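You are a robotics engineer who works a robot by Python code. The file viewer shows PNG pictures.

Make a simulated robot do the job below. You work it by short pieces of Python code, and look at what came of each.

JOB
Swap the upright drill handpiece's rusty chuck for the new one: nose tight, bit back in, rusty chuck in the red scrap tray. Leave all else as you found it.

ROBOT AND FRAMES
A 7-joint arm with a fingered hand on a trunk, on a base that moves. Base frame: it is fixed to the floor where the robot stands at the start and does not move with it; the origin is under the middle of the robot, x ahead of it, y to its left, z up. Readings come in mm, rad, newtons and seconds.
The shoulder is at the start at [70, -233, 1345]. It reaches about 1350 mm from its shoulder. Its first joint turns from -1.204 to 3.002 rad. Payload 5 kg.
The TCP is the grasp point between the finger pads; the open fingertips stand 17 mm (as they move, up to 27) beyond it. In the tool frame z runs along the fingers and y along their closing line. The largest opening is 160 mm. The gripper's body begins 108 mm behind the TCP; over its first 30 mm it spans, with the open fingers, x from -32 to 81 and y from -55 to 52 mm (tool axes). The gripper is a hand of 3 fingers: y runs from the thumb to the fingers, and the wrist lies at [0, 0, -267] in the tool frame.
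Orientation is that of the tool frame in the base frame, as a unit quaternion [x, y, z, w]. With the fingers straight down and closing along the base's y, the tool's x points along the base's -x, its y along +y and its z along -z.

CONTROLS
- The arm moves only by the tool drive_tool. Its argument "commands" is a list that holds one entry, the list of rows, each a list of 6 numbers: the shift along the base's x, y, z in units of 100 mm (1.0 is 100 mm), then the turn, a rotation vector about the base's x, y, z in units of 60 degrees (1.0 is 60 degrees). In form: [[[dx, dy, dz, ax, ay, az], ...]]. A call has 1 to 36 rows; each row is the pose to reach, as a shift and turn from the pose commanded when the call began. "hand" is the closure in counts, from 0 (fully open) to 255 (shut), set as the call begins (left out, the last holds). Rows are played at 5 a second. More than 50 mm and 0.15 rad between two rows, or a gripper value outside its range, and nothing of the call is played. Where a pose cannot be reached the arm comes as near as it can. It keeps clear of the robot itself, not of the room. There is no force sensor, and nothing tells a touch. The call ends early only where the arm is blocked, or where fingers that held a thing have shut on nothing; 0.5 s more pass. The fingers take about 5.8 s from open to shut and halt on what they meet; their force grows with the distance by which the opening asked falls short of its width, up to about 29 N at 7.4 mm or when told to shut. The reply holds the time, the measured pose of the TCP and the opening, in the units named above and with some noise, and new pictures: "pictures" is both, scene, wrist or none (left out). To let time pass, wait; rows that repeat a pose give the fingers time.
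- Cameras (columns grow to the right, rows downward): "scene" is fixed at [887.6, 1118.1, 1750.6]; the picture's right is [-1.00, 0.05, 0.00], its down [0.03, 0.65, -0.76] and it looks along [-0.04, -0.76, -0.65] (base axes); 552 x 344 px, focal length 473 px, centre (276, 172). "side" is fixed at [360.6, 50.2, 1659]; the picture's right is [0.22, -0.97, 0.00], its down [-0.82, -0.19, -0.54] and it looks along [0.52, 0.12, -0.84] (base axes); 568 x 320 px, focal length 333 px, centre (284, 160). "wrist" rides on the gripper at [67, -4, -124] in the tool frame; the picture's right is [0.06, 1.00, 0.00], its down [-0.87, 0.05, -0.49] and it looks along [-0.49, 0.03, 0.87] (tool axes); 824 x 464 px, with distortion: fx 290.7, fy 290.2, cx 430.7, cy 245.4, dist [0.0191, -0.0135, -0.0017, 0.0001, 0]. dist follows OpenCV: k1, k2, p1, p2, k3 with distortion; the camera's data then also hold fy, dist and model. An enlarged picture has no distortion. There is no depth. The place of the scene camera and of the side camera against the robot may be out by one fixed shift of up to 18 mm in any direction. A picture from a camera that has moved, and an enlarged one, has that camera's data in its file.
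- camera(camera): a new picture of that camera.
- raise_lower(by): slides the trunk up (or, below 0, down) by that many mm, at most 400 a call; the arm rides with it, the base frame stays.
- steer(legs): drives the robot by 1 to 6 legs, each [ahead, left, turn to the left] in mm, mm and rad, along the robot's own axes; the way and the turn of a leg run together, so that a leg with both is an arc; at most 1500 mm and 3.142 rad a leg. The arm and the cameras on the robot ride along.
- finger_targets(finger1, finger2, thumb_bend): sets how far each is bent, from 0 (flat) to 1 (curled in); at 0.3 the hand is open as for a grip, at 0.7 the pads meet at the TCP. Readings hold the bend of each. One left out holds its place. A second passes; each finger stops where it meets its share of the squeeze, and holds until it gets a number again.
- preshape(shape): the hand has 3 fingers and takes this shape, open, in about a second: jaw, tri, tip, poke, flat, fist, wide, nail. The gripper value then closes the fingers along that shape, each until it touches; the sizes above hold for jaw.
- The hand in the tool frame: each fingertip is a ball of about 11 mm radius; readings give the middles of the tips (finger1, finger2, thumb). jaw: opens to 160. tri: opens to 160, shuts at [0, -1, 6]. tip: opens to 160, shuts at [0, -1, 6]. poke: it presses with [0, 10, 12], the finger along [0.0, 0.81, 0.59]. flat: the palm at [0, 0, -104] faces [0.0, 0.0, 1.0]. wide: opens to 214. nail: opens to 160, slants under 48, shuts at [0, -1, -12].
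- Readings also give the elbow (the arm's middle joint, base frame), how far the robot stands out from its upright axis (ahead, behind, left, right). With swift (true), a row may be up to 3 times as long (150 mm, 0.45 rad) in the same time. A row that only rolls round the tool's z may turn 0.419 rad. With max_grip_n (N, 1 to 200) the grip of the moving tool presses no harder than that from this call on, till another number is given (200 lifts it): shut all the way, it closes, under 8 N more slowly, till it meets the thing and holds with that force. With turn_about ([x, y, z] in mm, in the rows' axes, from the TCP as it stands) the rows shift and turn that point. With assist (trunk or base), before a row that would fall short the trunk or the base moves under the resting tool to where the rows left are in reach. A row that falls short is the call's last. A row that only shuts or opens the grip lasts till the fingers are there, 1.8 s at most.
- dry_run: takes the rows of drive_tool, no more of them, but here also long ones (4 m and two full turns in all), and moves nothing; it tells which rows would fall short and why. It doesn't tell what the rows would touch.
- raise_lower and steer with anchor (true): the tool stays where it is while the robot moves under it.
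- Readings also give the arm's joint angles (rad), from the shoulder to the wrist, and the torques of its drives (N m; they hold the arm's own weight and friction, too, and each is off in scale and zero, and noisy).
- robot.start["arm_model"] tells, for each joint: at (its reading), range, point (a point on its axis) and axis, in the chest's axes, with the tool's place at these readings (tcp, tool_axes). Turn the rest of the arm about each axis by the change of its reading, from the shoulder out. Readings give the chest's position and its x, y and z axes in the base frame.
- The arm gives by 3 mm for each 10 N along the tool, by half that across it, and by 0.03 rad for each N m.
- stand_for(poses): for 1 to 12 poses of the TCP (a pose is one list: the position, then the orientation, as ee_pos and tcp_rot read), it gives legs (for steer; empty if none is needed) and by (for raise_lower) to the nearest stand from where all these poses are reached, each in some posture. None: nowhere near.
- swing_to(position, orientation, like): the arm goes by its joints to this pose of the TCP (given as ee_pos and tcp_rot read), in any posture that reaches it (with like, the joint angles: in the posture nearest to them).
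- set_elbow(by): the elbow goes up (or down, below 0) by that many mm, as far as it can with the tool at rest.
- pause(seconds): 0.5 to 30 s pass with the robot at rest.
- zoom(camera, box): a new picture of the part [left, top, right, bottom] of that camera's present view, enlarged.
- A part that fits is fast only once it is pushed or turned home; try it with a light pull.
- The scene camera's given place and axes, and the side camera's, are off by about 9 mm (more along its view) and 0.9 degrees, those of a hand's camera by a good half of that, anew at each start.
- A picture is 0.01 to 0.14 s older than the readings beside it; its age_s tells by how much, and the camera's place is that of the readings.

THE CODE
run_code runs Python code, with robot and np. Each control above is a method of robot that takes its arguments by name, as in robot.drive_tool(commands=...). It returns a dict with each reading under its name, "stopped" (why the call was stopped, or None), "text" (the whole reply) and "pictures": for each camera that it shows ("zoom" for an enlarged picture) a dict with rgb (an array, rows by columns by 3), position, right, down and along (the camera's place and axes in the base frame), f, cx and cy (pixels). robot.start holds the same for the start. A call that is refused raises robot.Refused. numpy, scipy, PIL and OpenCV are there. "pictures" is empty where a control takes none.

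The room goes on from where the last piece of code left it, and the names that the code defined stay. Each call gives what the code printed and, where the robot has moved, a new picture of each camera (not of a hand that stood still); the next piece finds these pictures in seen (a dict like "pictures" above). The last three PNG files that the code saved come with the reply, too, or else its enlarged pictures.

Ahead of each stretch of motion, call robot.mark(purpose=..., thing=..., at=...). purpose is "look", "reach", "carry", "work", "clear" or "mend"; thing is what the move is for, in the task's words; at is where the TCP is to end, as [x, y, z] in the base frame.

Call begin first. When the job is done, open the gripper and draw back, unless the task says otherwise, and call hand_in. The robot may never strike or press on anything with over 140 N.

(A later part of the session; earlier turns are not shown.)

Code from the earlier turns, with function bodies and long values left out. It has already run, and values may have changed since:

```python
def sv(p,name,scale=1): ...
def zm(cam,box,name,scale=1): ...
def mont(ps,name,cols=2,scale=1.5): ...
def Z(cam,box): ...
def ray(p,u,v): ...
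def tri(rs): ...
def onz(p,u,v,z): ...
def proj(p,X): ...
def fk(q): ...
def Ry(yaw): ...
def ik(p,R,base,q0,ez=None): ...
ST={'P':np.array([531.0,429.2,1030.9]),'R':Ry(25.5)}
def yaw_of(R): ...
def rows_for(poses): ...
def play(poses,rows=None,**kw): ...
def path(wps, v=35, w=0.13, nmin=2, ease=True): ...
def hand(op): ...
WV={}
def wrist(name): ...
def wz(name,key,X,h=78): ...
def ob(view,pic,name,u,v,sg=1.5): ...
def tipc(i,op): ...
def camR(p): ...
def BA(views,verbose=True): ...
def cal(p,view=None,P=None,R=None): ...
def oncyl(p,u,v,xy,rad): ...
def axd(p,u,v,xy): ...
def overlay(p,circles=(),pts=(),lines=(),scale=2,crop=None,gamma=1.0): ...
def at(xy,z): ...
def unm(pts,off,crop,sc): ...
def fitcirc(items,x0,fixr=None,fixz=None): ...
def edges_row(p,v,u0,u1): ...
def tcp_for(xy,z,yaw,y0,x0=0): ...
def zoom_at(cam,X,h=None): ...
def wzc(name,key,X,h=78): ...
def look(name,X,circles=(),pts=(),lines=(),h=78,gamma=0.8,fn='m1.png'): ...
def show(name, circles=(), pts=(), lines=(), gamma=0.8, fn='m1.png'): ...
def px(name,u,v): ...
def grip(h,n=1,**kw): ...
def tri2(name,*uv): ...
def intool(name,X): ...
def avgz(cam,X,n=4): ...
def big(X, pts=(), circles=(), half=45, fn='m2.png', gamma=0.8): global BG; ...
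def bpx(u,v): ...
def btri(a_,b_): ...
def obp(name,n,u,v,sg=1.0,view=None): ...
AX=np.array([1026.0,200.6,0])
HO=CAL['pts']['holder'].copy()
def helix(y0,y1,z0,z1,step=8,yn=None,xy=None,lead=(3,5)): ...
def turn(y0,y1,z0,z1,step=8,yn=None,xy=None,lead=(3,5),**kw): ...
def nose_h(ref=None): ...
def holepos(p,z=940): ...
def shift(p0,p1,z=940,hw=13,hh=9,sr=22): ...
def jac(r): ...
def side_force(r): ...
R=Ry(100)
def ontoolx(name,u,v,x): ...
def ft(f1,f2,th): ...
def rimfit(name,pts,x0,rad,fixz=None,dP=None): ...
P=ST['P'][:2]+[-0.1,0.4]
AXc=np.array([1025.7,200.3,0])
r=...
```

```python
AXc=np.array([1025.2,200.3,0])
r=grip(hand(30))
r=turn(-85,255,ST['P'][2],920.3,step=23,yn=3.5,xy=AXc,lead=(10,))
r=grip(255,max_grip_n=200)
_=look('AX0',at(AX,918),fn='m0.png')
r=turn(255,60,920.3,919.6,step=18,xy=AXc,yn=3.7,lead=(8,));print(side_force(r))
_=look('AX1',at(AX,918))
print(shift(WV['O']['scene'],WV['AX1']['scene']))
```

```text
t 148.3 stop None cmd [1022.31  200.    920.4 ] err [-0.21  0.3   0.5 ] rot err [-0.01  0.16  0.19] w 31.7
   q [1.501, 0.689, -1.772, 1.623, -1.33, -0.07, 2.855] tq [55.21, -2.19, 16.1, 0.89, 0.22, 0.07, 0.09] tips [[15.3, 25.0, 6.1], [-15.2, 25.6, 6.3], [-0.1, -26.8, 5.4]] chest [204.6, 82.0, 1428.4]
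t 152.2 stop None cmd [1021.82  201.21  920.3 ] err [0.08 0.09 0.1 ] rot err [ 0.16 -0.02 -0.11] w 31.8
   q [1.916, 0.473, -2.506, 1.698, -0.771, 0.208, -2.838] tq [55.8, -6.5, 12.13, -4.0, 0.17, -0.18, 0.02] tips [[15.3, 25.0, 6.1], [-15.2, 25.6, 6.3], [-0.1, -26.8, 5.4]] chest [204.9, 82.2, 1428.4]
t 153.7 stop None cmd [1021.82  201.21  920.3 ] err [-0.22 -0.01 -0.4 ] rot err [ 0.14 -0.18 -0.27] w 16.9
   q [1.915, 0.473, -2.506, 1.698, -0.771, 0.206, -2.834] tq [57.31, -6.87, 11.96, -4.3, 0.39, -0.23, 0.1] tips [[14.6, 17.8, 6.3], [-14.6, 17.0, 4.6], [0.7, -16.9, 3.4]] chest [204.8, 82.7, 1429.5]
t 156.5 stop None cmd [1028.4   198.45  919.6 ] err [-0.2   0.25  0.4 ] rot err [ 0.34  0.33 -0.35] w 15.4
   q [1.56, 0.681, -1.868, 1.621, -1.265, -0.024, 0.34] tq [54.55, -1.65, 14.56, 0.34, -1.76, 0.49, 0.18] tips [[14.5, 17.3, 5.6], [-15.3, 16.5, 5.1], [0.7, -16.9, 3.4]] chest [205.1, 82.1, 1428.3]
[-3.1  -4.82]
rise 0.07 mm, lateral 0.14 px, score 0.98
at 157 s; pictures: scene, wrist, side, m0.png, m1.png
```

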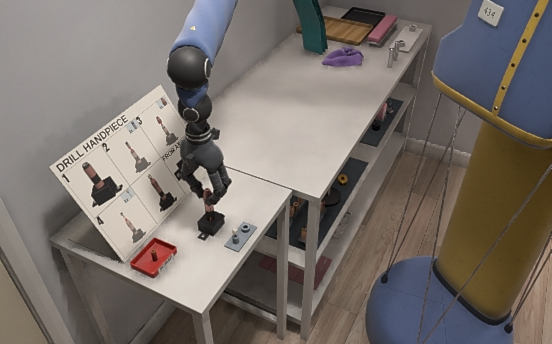

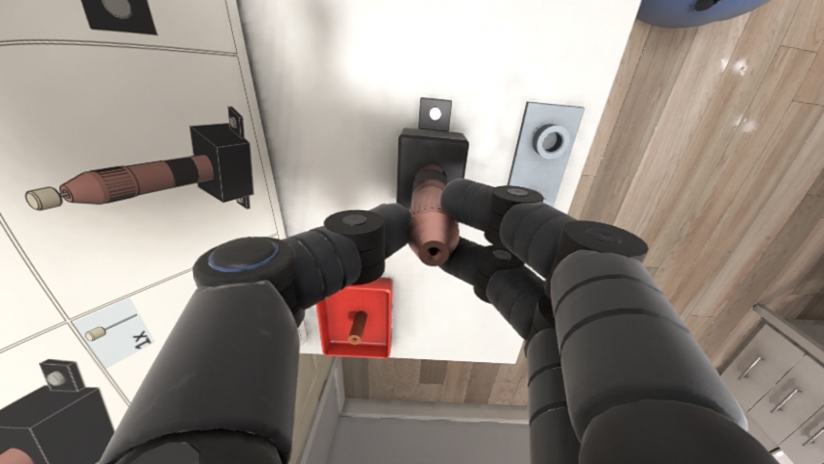

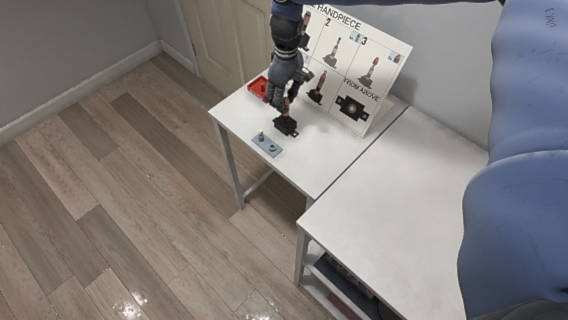

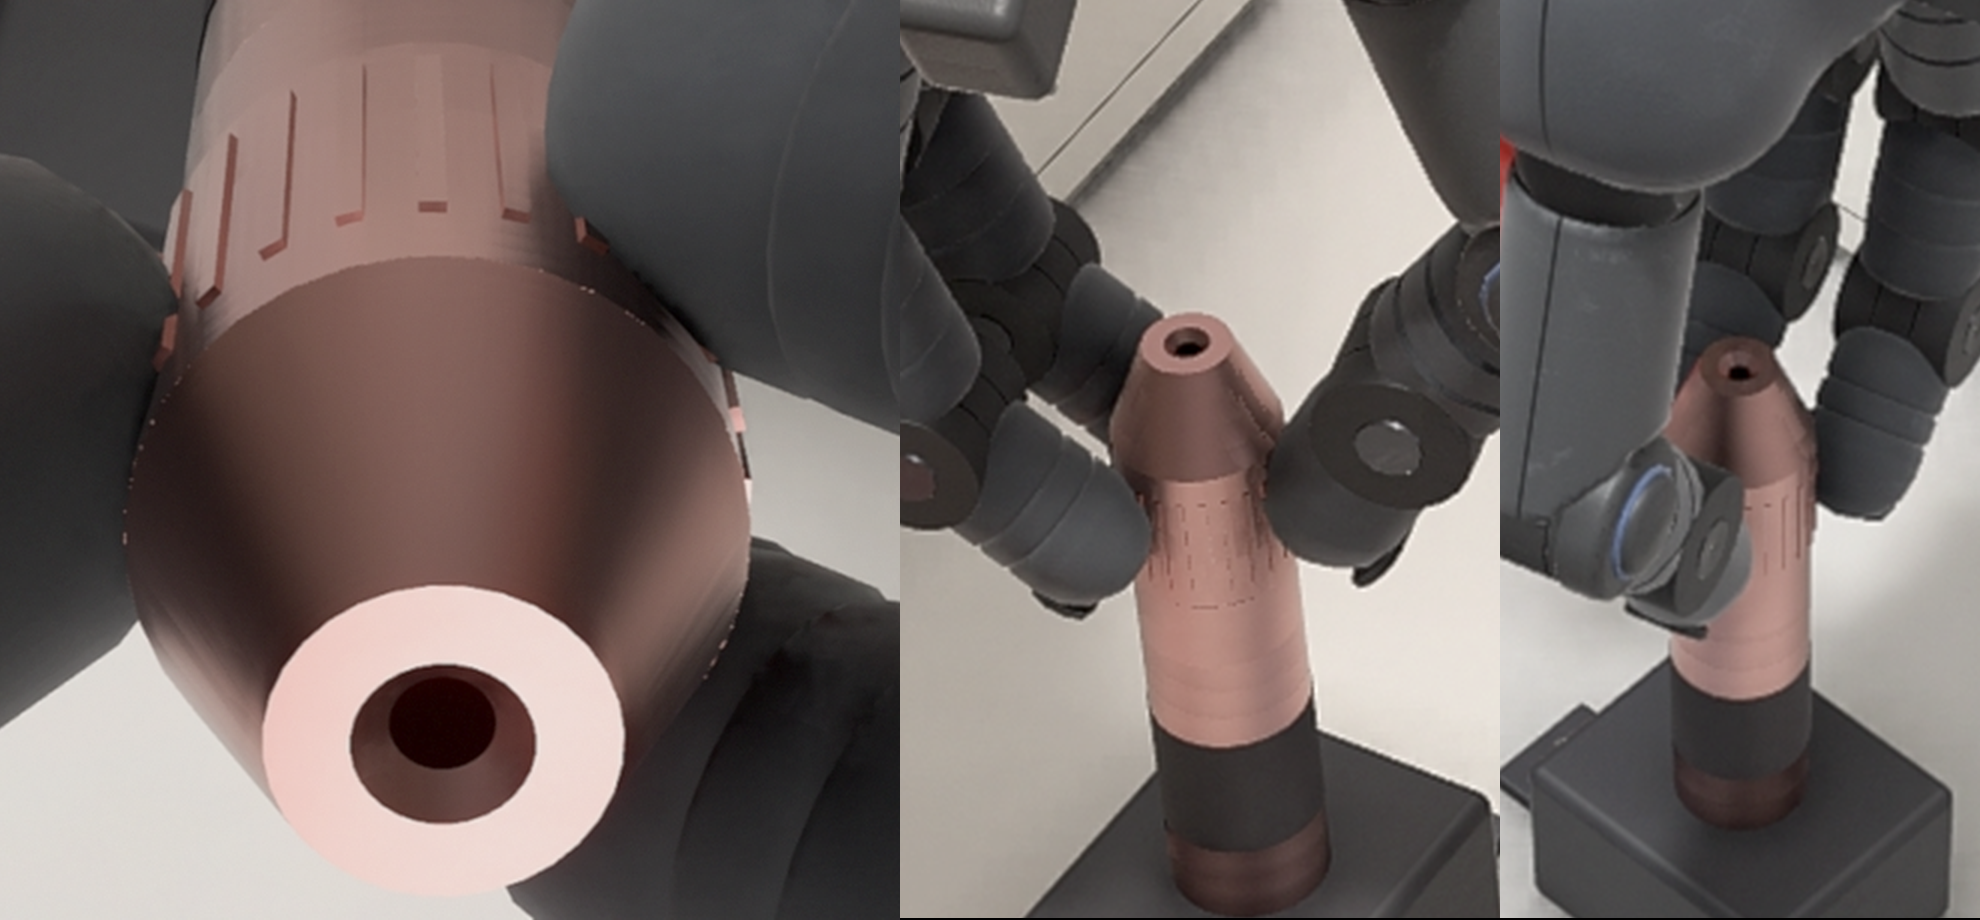

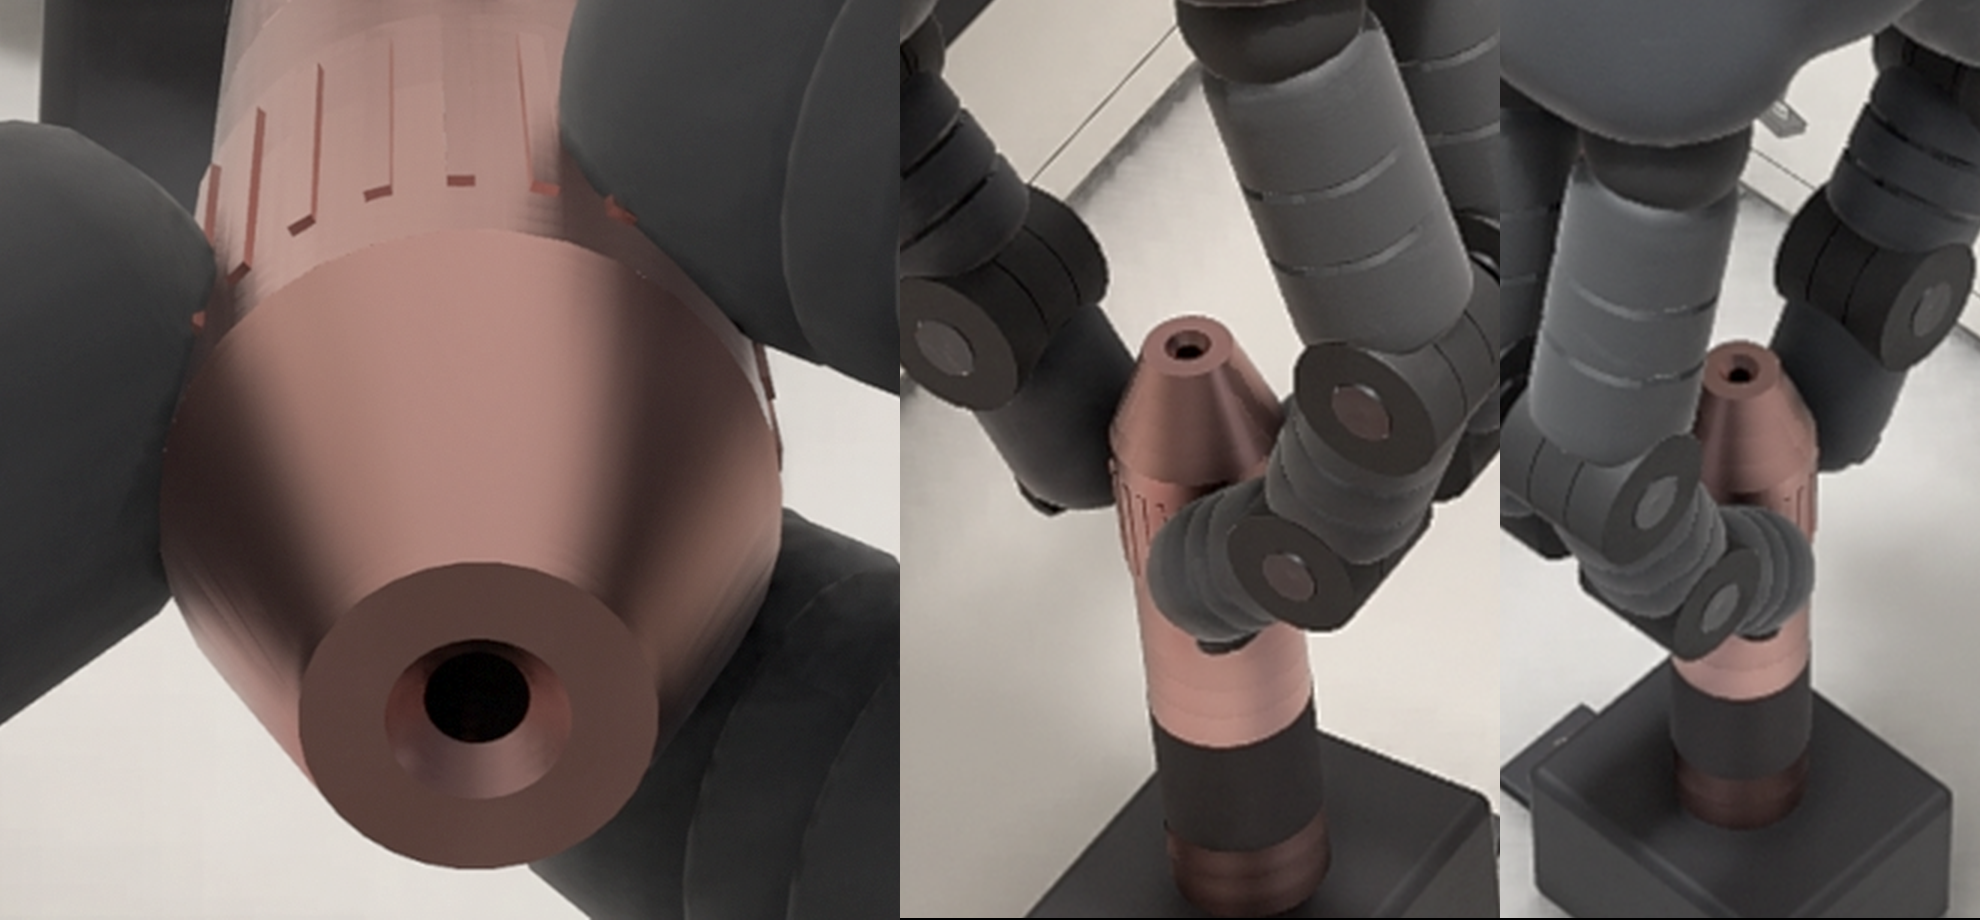

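```python
AXc=np.array([1025.6,200.9,0])
y=60;ims=[WV['AX1']['w']]
for k in range(3):
    r=play([tcp_for(AXc,919.6,y-5,3.7),tcp_for(AXc,919.6,y-10,3.7)]);y-=10;print(y,side_force(r))
    nm='AY%d'%k;_=look(nm,at(AX,918));ims.append(WV[nm]['w']);print(shift(WV['O']['scene'],WV[nm]['scene']))
    if r['stopped'] or r['joint torques'][6]>0.5: break
mont([overlay(p,crop=(237,50,607,300),scale=2,gamma=.8) for p in ims],'m2.png',scale=1)
```

```text
t 157.3 stop None cmd [1028.43  198.52  919.6 ] err [-0.53 -0.32  0.4 ] rot err [-0.15  0.06 -0.1 ] w 15.4
   q [1.546, 0.681, -1.843, 1.618, -1.285, -0.037, 0.51] tq [55.69, -0.48, 15.8, 0.7, -1.29, 0.19, 0.19] tips [[14.5, 17.3, 5.6], [-15.3, 16.5, 5.1], [0.7, -16.9, 3.4]] chest [204.7, 82.1, 1428.3]
50 [-1.76 -3.75]
rise 0.07 mm, lateral 0.14 px, score 0.96
t 158.1 stop None cmd [1027.98  198.07  919.6 ] err [0.12 0.83 0.6 ] rot err [ 0.31  0.48 -0.12] w 15.4
   q [1.564, 0.682, -1.866, 1.623, -1.269, -0.019, 0.686] tq [55.49, -2.29, 16.47, 1.07, -0.95, 0.68, 0.34] tips [[14.5, 17.3, 5.6], [-15.3, 16.5, 5.1], [0.7, -16.9, 3.4]] chest [204.6, 82.7, 1426.1]
40 [-3.38 -2.49]
rise -9.19 mm, lateral 0.97 px, score 0.54
t 158.7 stop None cmd [1027.45  197.7   919.6 ] err [0.45 0.7  0.4 ] rot err [0.02 0.36 0.38] w 15.4
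   q [1.548, 0.682, -1.843, 1.62, -1.286, -0.031, 0.85] tq [55.94, -0.84, 16.34, -0.52, -0.68, -0.79, 0.37] tips [[14.5, 17.3, 5.6], [-15.3, 16.5, 5.1], [0.7, -16.9, 3.4]] chest [204.1, 82.6, 1426.6]
30 [ 2.17 -2.79]
rise -0.00 mm, lateral 8.00 px, score 0.38
at 159 s; pictures: scene, wrist, side, m1.png, m2.png
```

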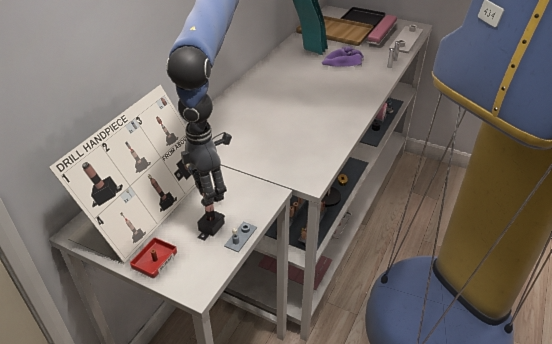

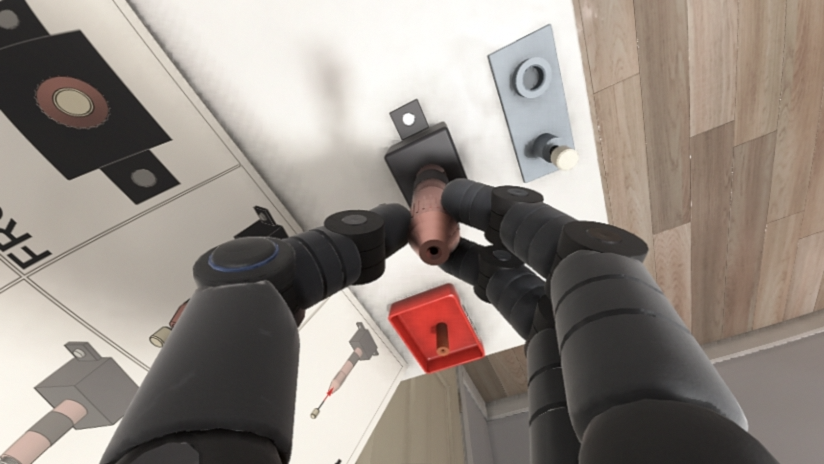

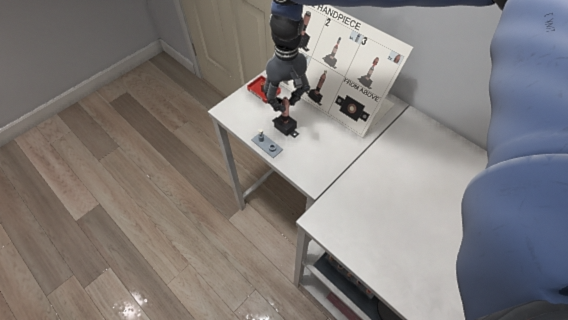

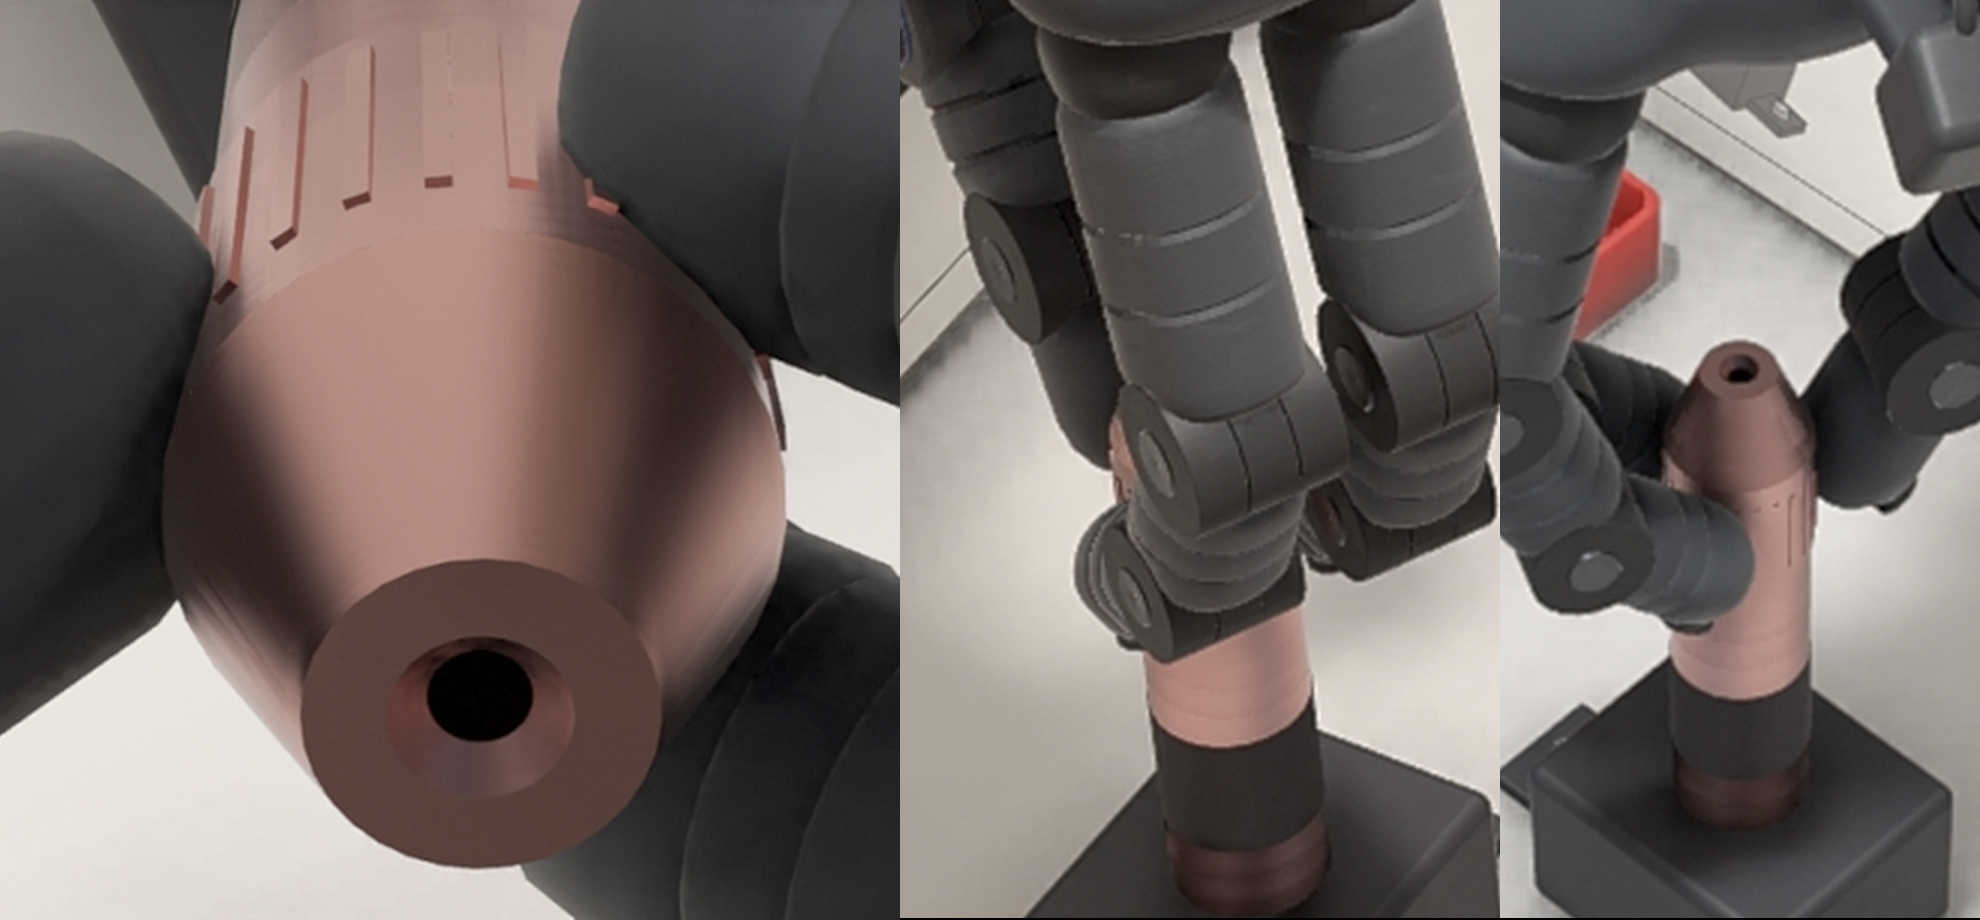

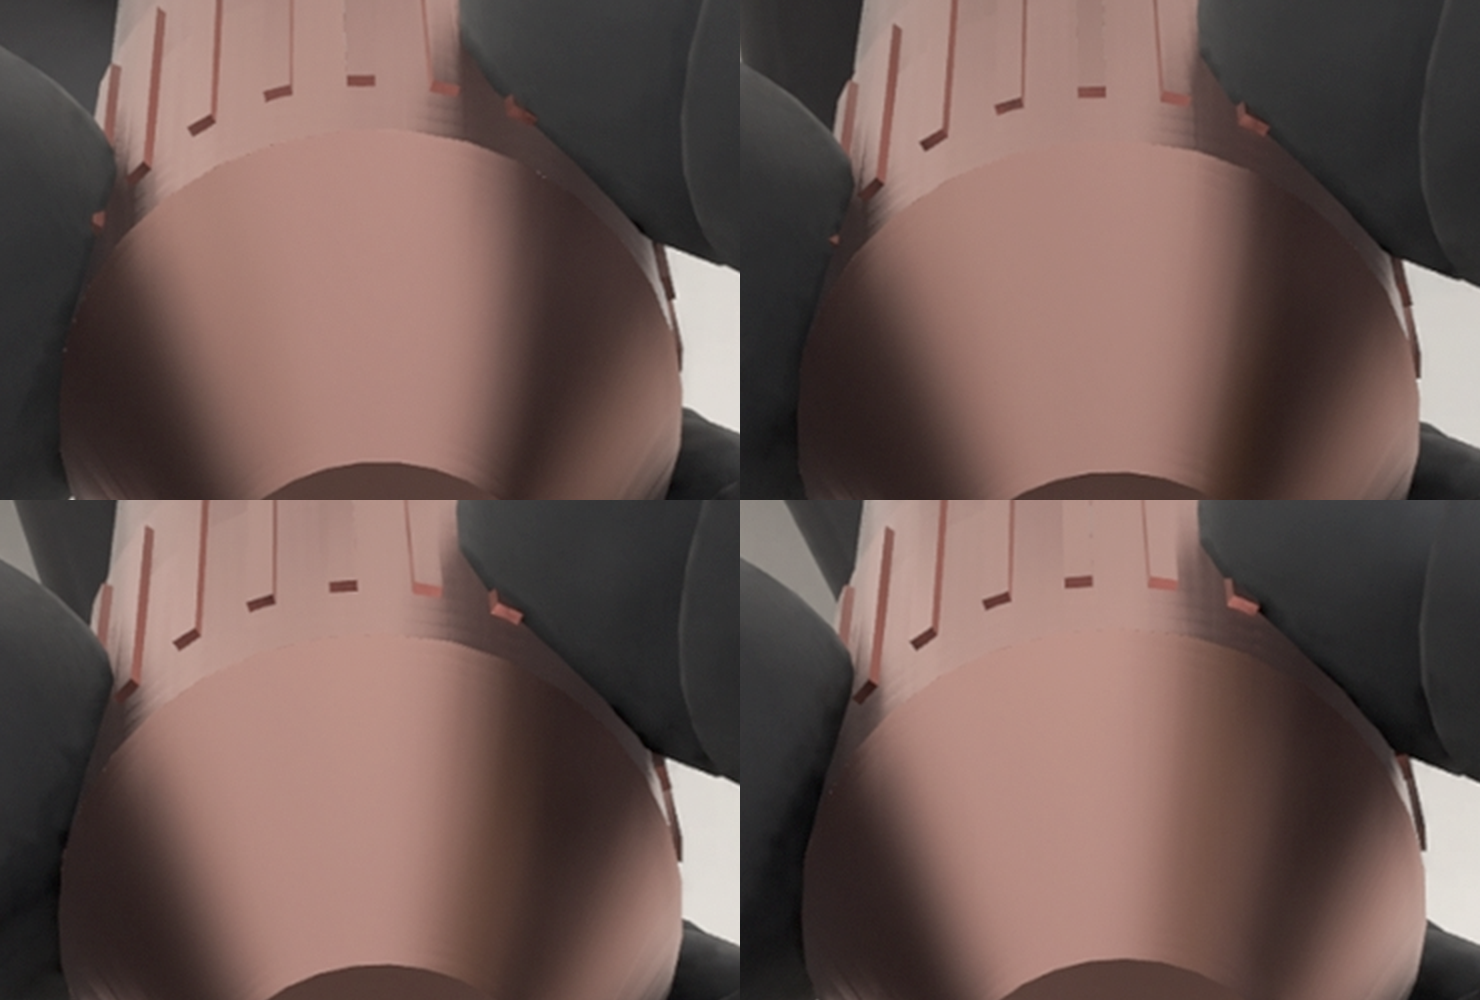

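```python
ims=[WV['AY2']['w']]
for k in range(3,5):
    r=play([tcp_for(AXc,919.6,y-4,3.7),tcp_for(AXc,919.6,y-8,3.7)]);y-=8;print(y,side_force(r))
    nm='AY%d'%k;_=look(nm,at(AX,918));ims.append(WV[nm]['w'])
    if r['stopped'] or r['joint torques'][6]>0.7: break
mont([overlay(p,crop=(237,50,607,300),scale=2,gamma=.8) for p in ims],'m2.png',scale=1)
```

```text
t 159.4 stop None cmd [1026.99  197.47  919.6 ] err [-1.09  0.13 -1.  ] rot err [0.32 0.18 0.49] w 15.4
   q [1.536, 0.686, -1.833, 1.62, -1.288, -0.042, 0.983] tq [57.58, -2.06, 18.28, -0.89, 1.34, -1.6, 0.22] tips [[14.4, 15.7, 5.0], [-14.9, 16.9, 5.2], [0.7, -16.9, 3.4]] chest [203.8, 82.4, 1429.6]
22 [6.23 2.1 ]
t 160.2 stop None cmd [1026.5   197.31  919.6 ] err [-2.   -1.41 -0.5 ] rot err [0.2  0.26 0.36] w 15.4
   q [1.573, 0.679, -1.888, 1.628, -1.255, -0.016, 1.141] tq [58.54, -2.86, 17.25, -3.23, 2.35, -1.74, 0.39] tips [[14.6, 14.1, 4.8], [-15.0, 17.8, 5.7], [0.7, -16.9, 3.4]] chest [204.4, 82.5, 1428.0]
14 [7.21 4.85]
at 160 s; pictures: scene, wrist, side, m1.png, m2.png
```

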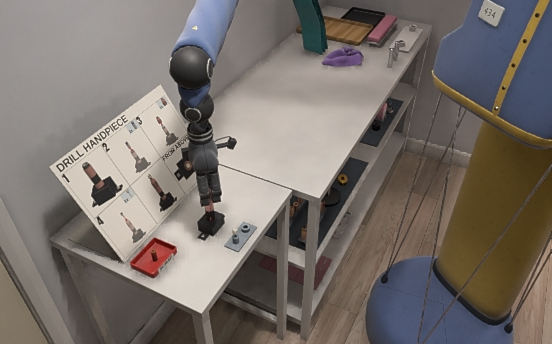

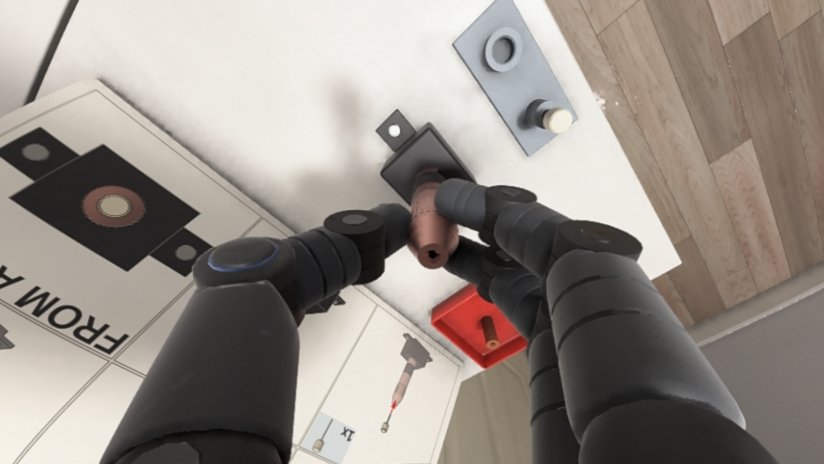

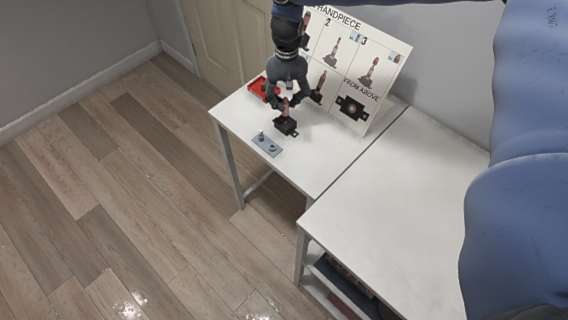

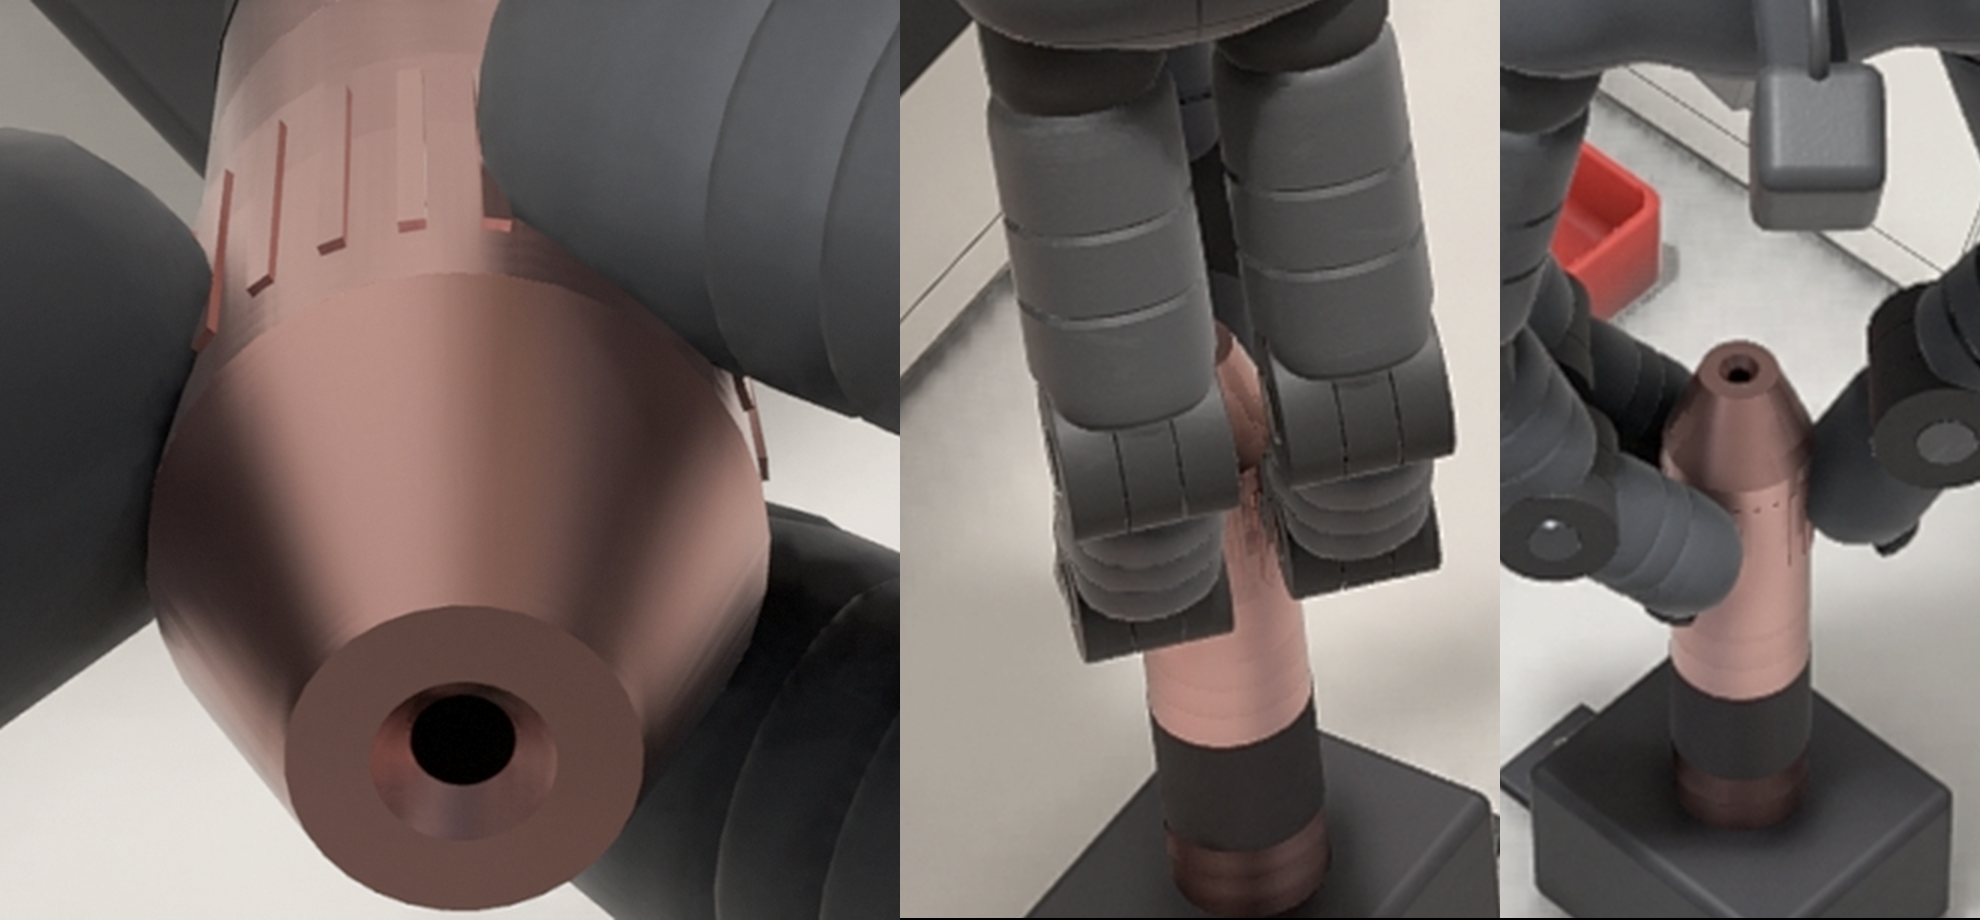

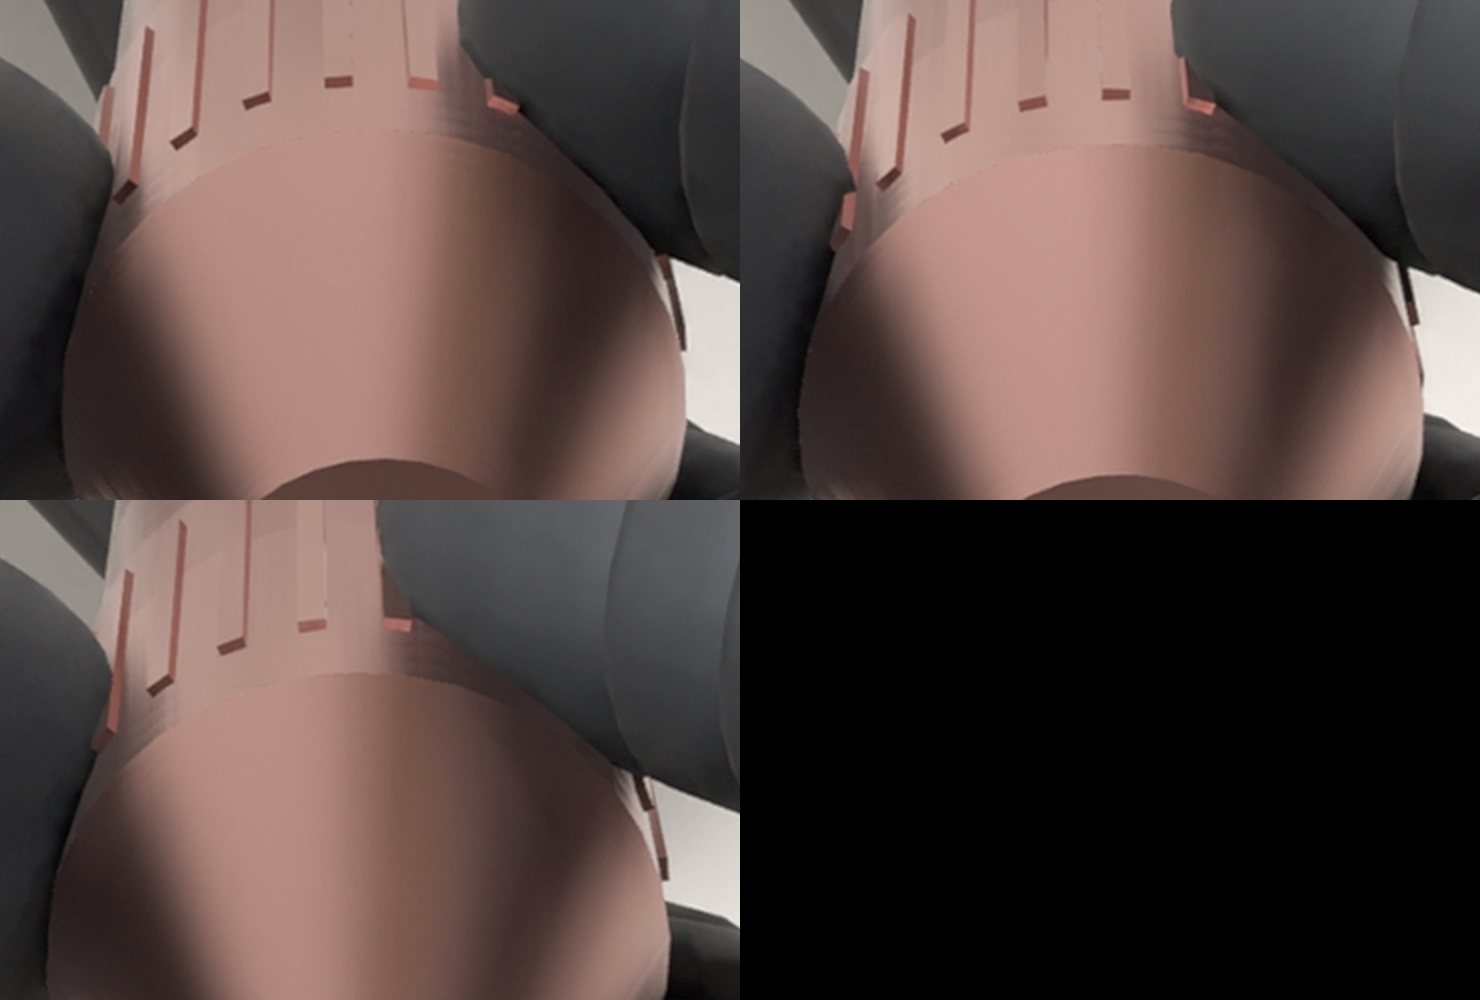

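```python
robot.mark(purpose='clear',thing='nose',at=[1026,198,968])
r=grip(hand(30))
T=tcp_for(HO,878,100,4.6,0.5)
robot.mark(purpose='reach',thing='bit',at=[float(T[0][0]),float(T[0][1]),852])
r=play(path([(at(ST['P'],962),Ry(22)),((1003,224,972),Ry(58)),((975,254,958),Ry(90)),(at(T[0],920),R),T],v=22))
_=look('AZ',at(HO,852),circles=[(at(HO,852),7),(HO,9)])
pn=avgz('scene',at(AX,918));print(shift(WV['O']['scene'],pn))
mont([pn,zoom_at('side',at(AX,918)),wzc('AZ','nose',at(AX,900),h=130)],'m2.png',scale=1)
```

```text
t 161.7 stop None cmd [1026.5   197.31  919.6 ] err [ 0.2  -0.71  1.  ] rot err [0.21 0.14 0.01] w 29.8
   q [1.574, 0.681, -1.887, 1.628, -1.255, -0.017, 1.145] tq [53.49, -2.26, 15.09, -0.99, 0.14, 0.06, 0.06] tips [[14.6, 25.8, 6.3], [-14.9, 24.8, 6.2], [-0.1, -26.9, 5.2]] chest [205.2, 82.9, 1428.4]
t 165.4 stop None cmd [963.07 264.77 878.  ] err [ 1.33  0.03 -0.5 ] rot err [ 0.06  0.25 -0.34] w 29.4
   q [1.628, 0.529, -2.077, 1.676, -1.091, -0.002, -0.162] tq [56.98, -3.32, 14.95, -0.65, 0.29, 0.08, 0.07] tips [[14.6, 25.8, 6.3], [-14.9, 24.8, 6.2], [-0.1, -26.9, 5.2]] chest [204.4, 81.6, 1428.8]
rise -7.61 mm, lateral 1.94 px, score 0.43
at 165 s; pictures: scene, wrist, side, m1.png, m2.png
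```

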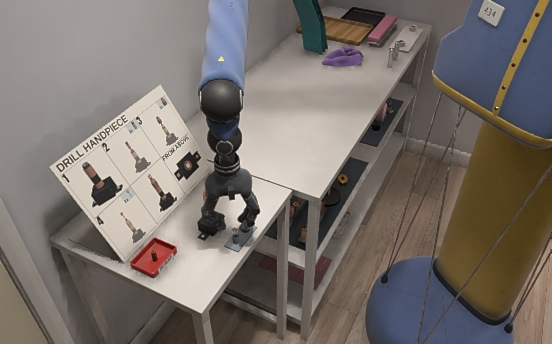

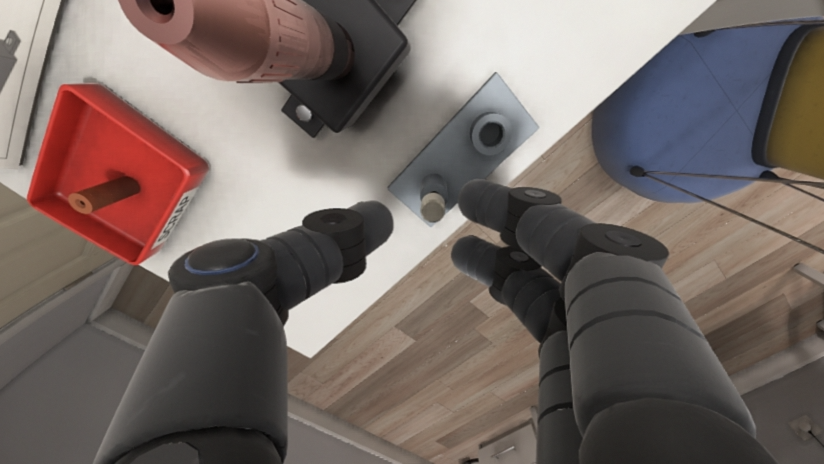

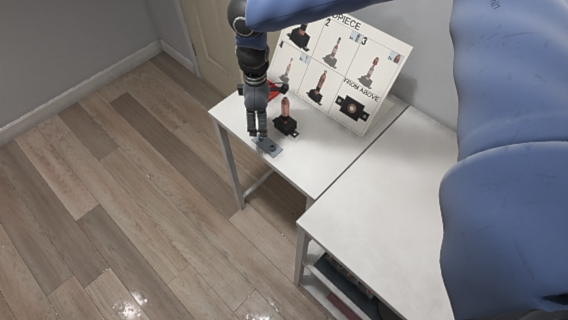

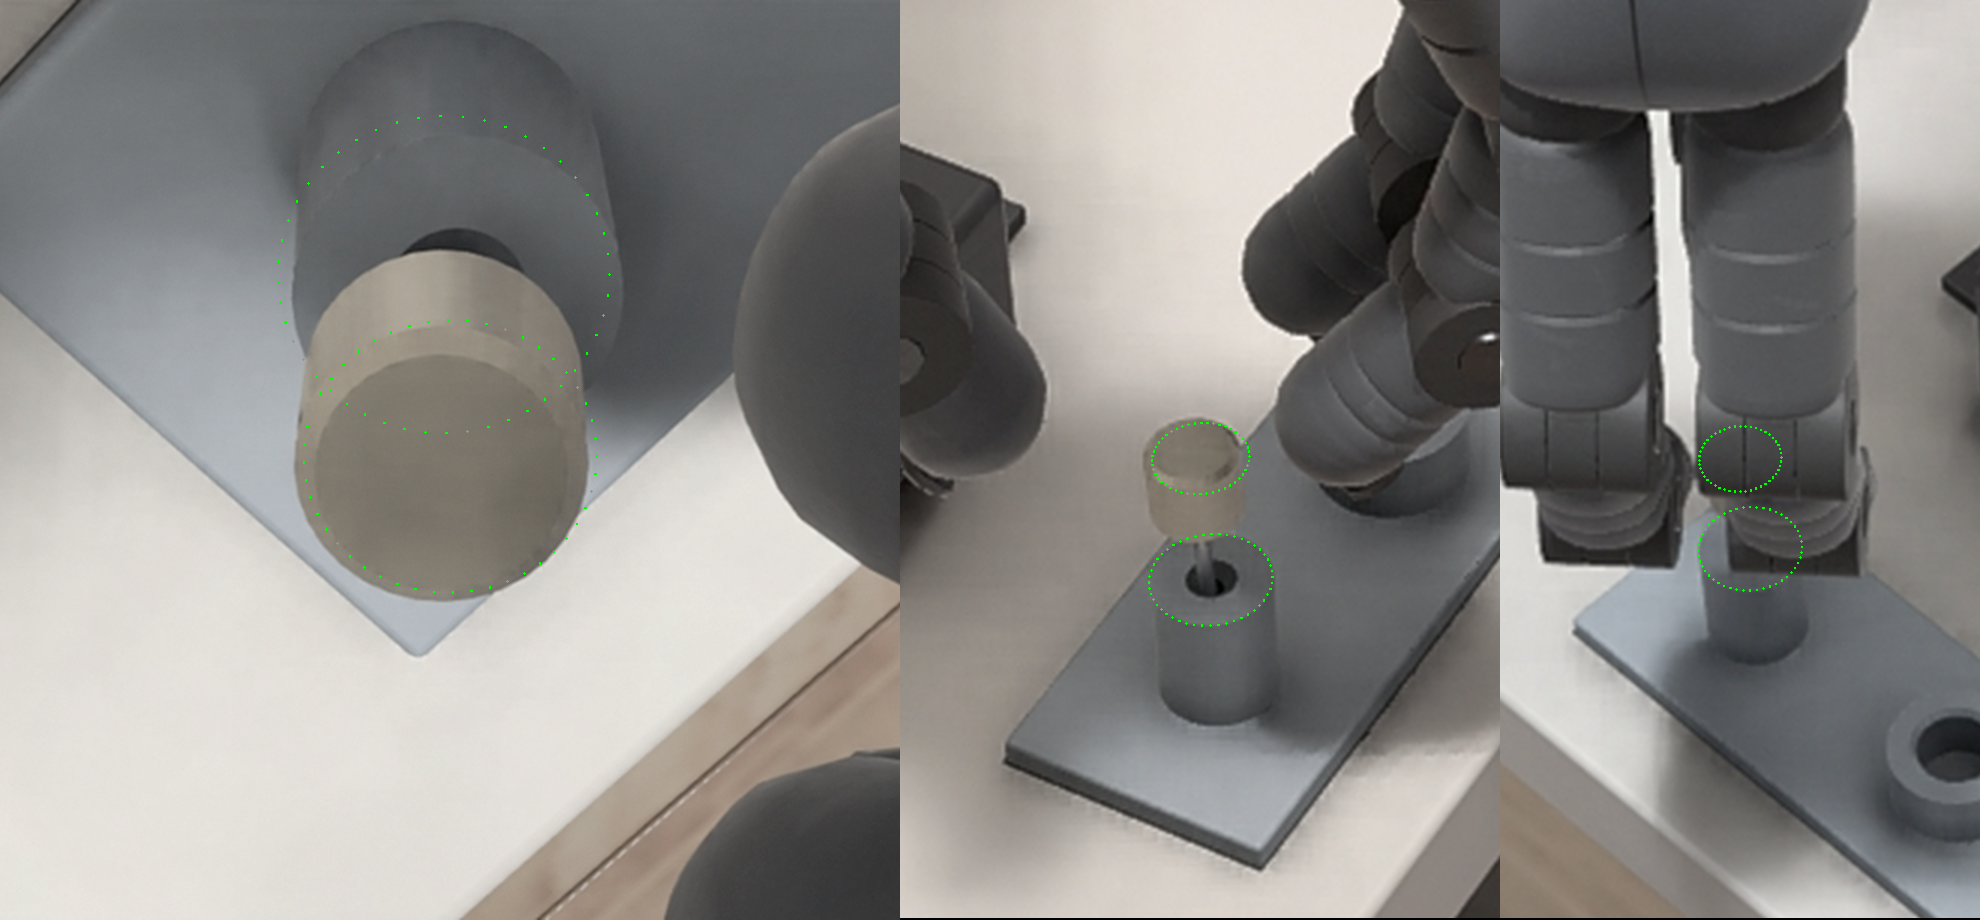

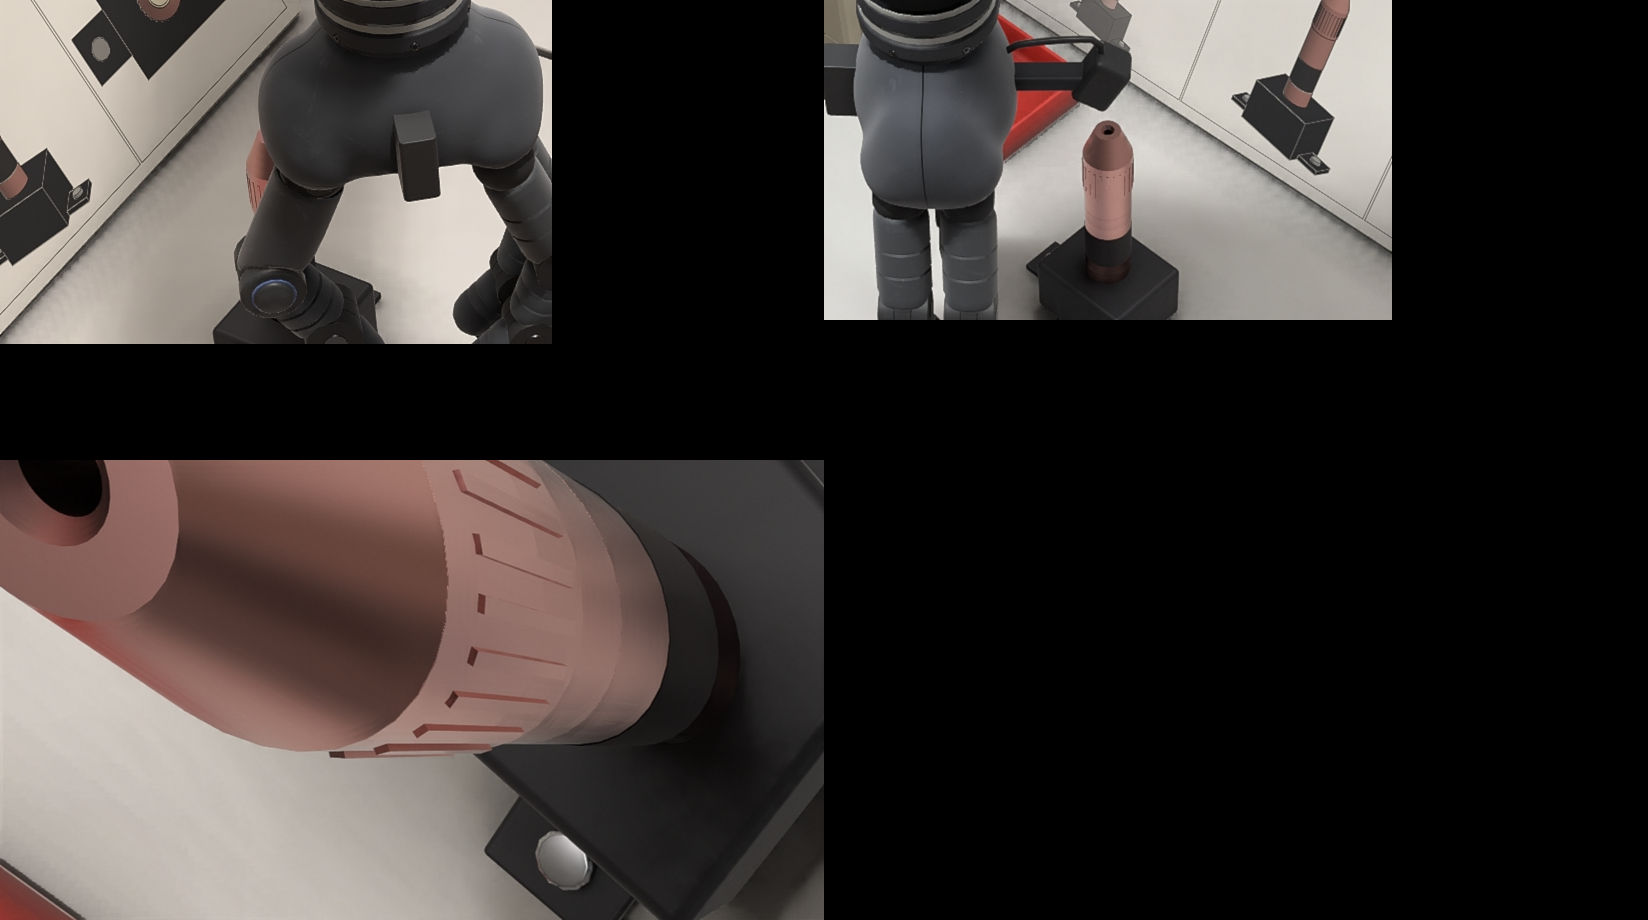

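```python
r=play(path([tcp_for(HO,852.4,100,4.8,0.6)],v=10),hand=hand(15))
r=ft(0.698,0.698,0.70)
_=look('BA',at(HO,845),circles=[(at(HO,852),7),(HO,9)],fn='m0.png')
robot.mark(purpose='carry',thing='bit',at=[1031.5,201.5,957.5])
P=ST['P'].copy()
r=play([(at(P,z),R) for z in (852.6,853.6,857,863)]);print(r['bend'])
_=look('BB',at(HO,852),circles=[(at(HO,862.6),7),(HO,9)])
```

```text
t 166.8 stop None cmd [963.25 264.9  852.4 ] err [-1.15  0.6  -0.2 ] rot err [ 0.06  0.25 -0.34] w 15.2
   q [1.593, 0.518, -2.082, 1.649, -1.072, -0.019, -0.175] tq [56.09, -3.28, 14.9, 0.21, 0.15, -0.22, 0.17] tips [[15.1, 18.6, 6.4], [-15.1, 18.3, 7.1], [-0.8, -19.7, 5.2]] chest [204.3, 82.0, 1428.8]
t 168.1 None w 13.1 bend [0.69, 0.69, 0.7] tips [[14.5, 11.7, 7.6], [-15.3, 12.8, 5.8], [0.5, -11.6, 4.9]] side [-0.15  0.11]
t 169.3 stop None cmd [963.25 264.9  863.  ] err [0.05 0.5  0.2 ] rot err [-0.01  0.16 -0.34] w 13.9
   q [1.609, 0.522, -2.089, 1.658, -1.07, -0.012, -0.169] tq [56.26, -2.93, 14.47, -1.1, 0.2, -0.12, -0.06] tips [[15.2, 11.4, 5.9], [-15.1, 11.7, 5.8], [0.2, -12.8, 5.1]] chest [203.6, 83.9, 1432.7]
[0.7, 0.7, 0.7]
at 169 s; pictures: scene, wrist, side, m0.png, m1.png
```

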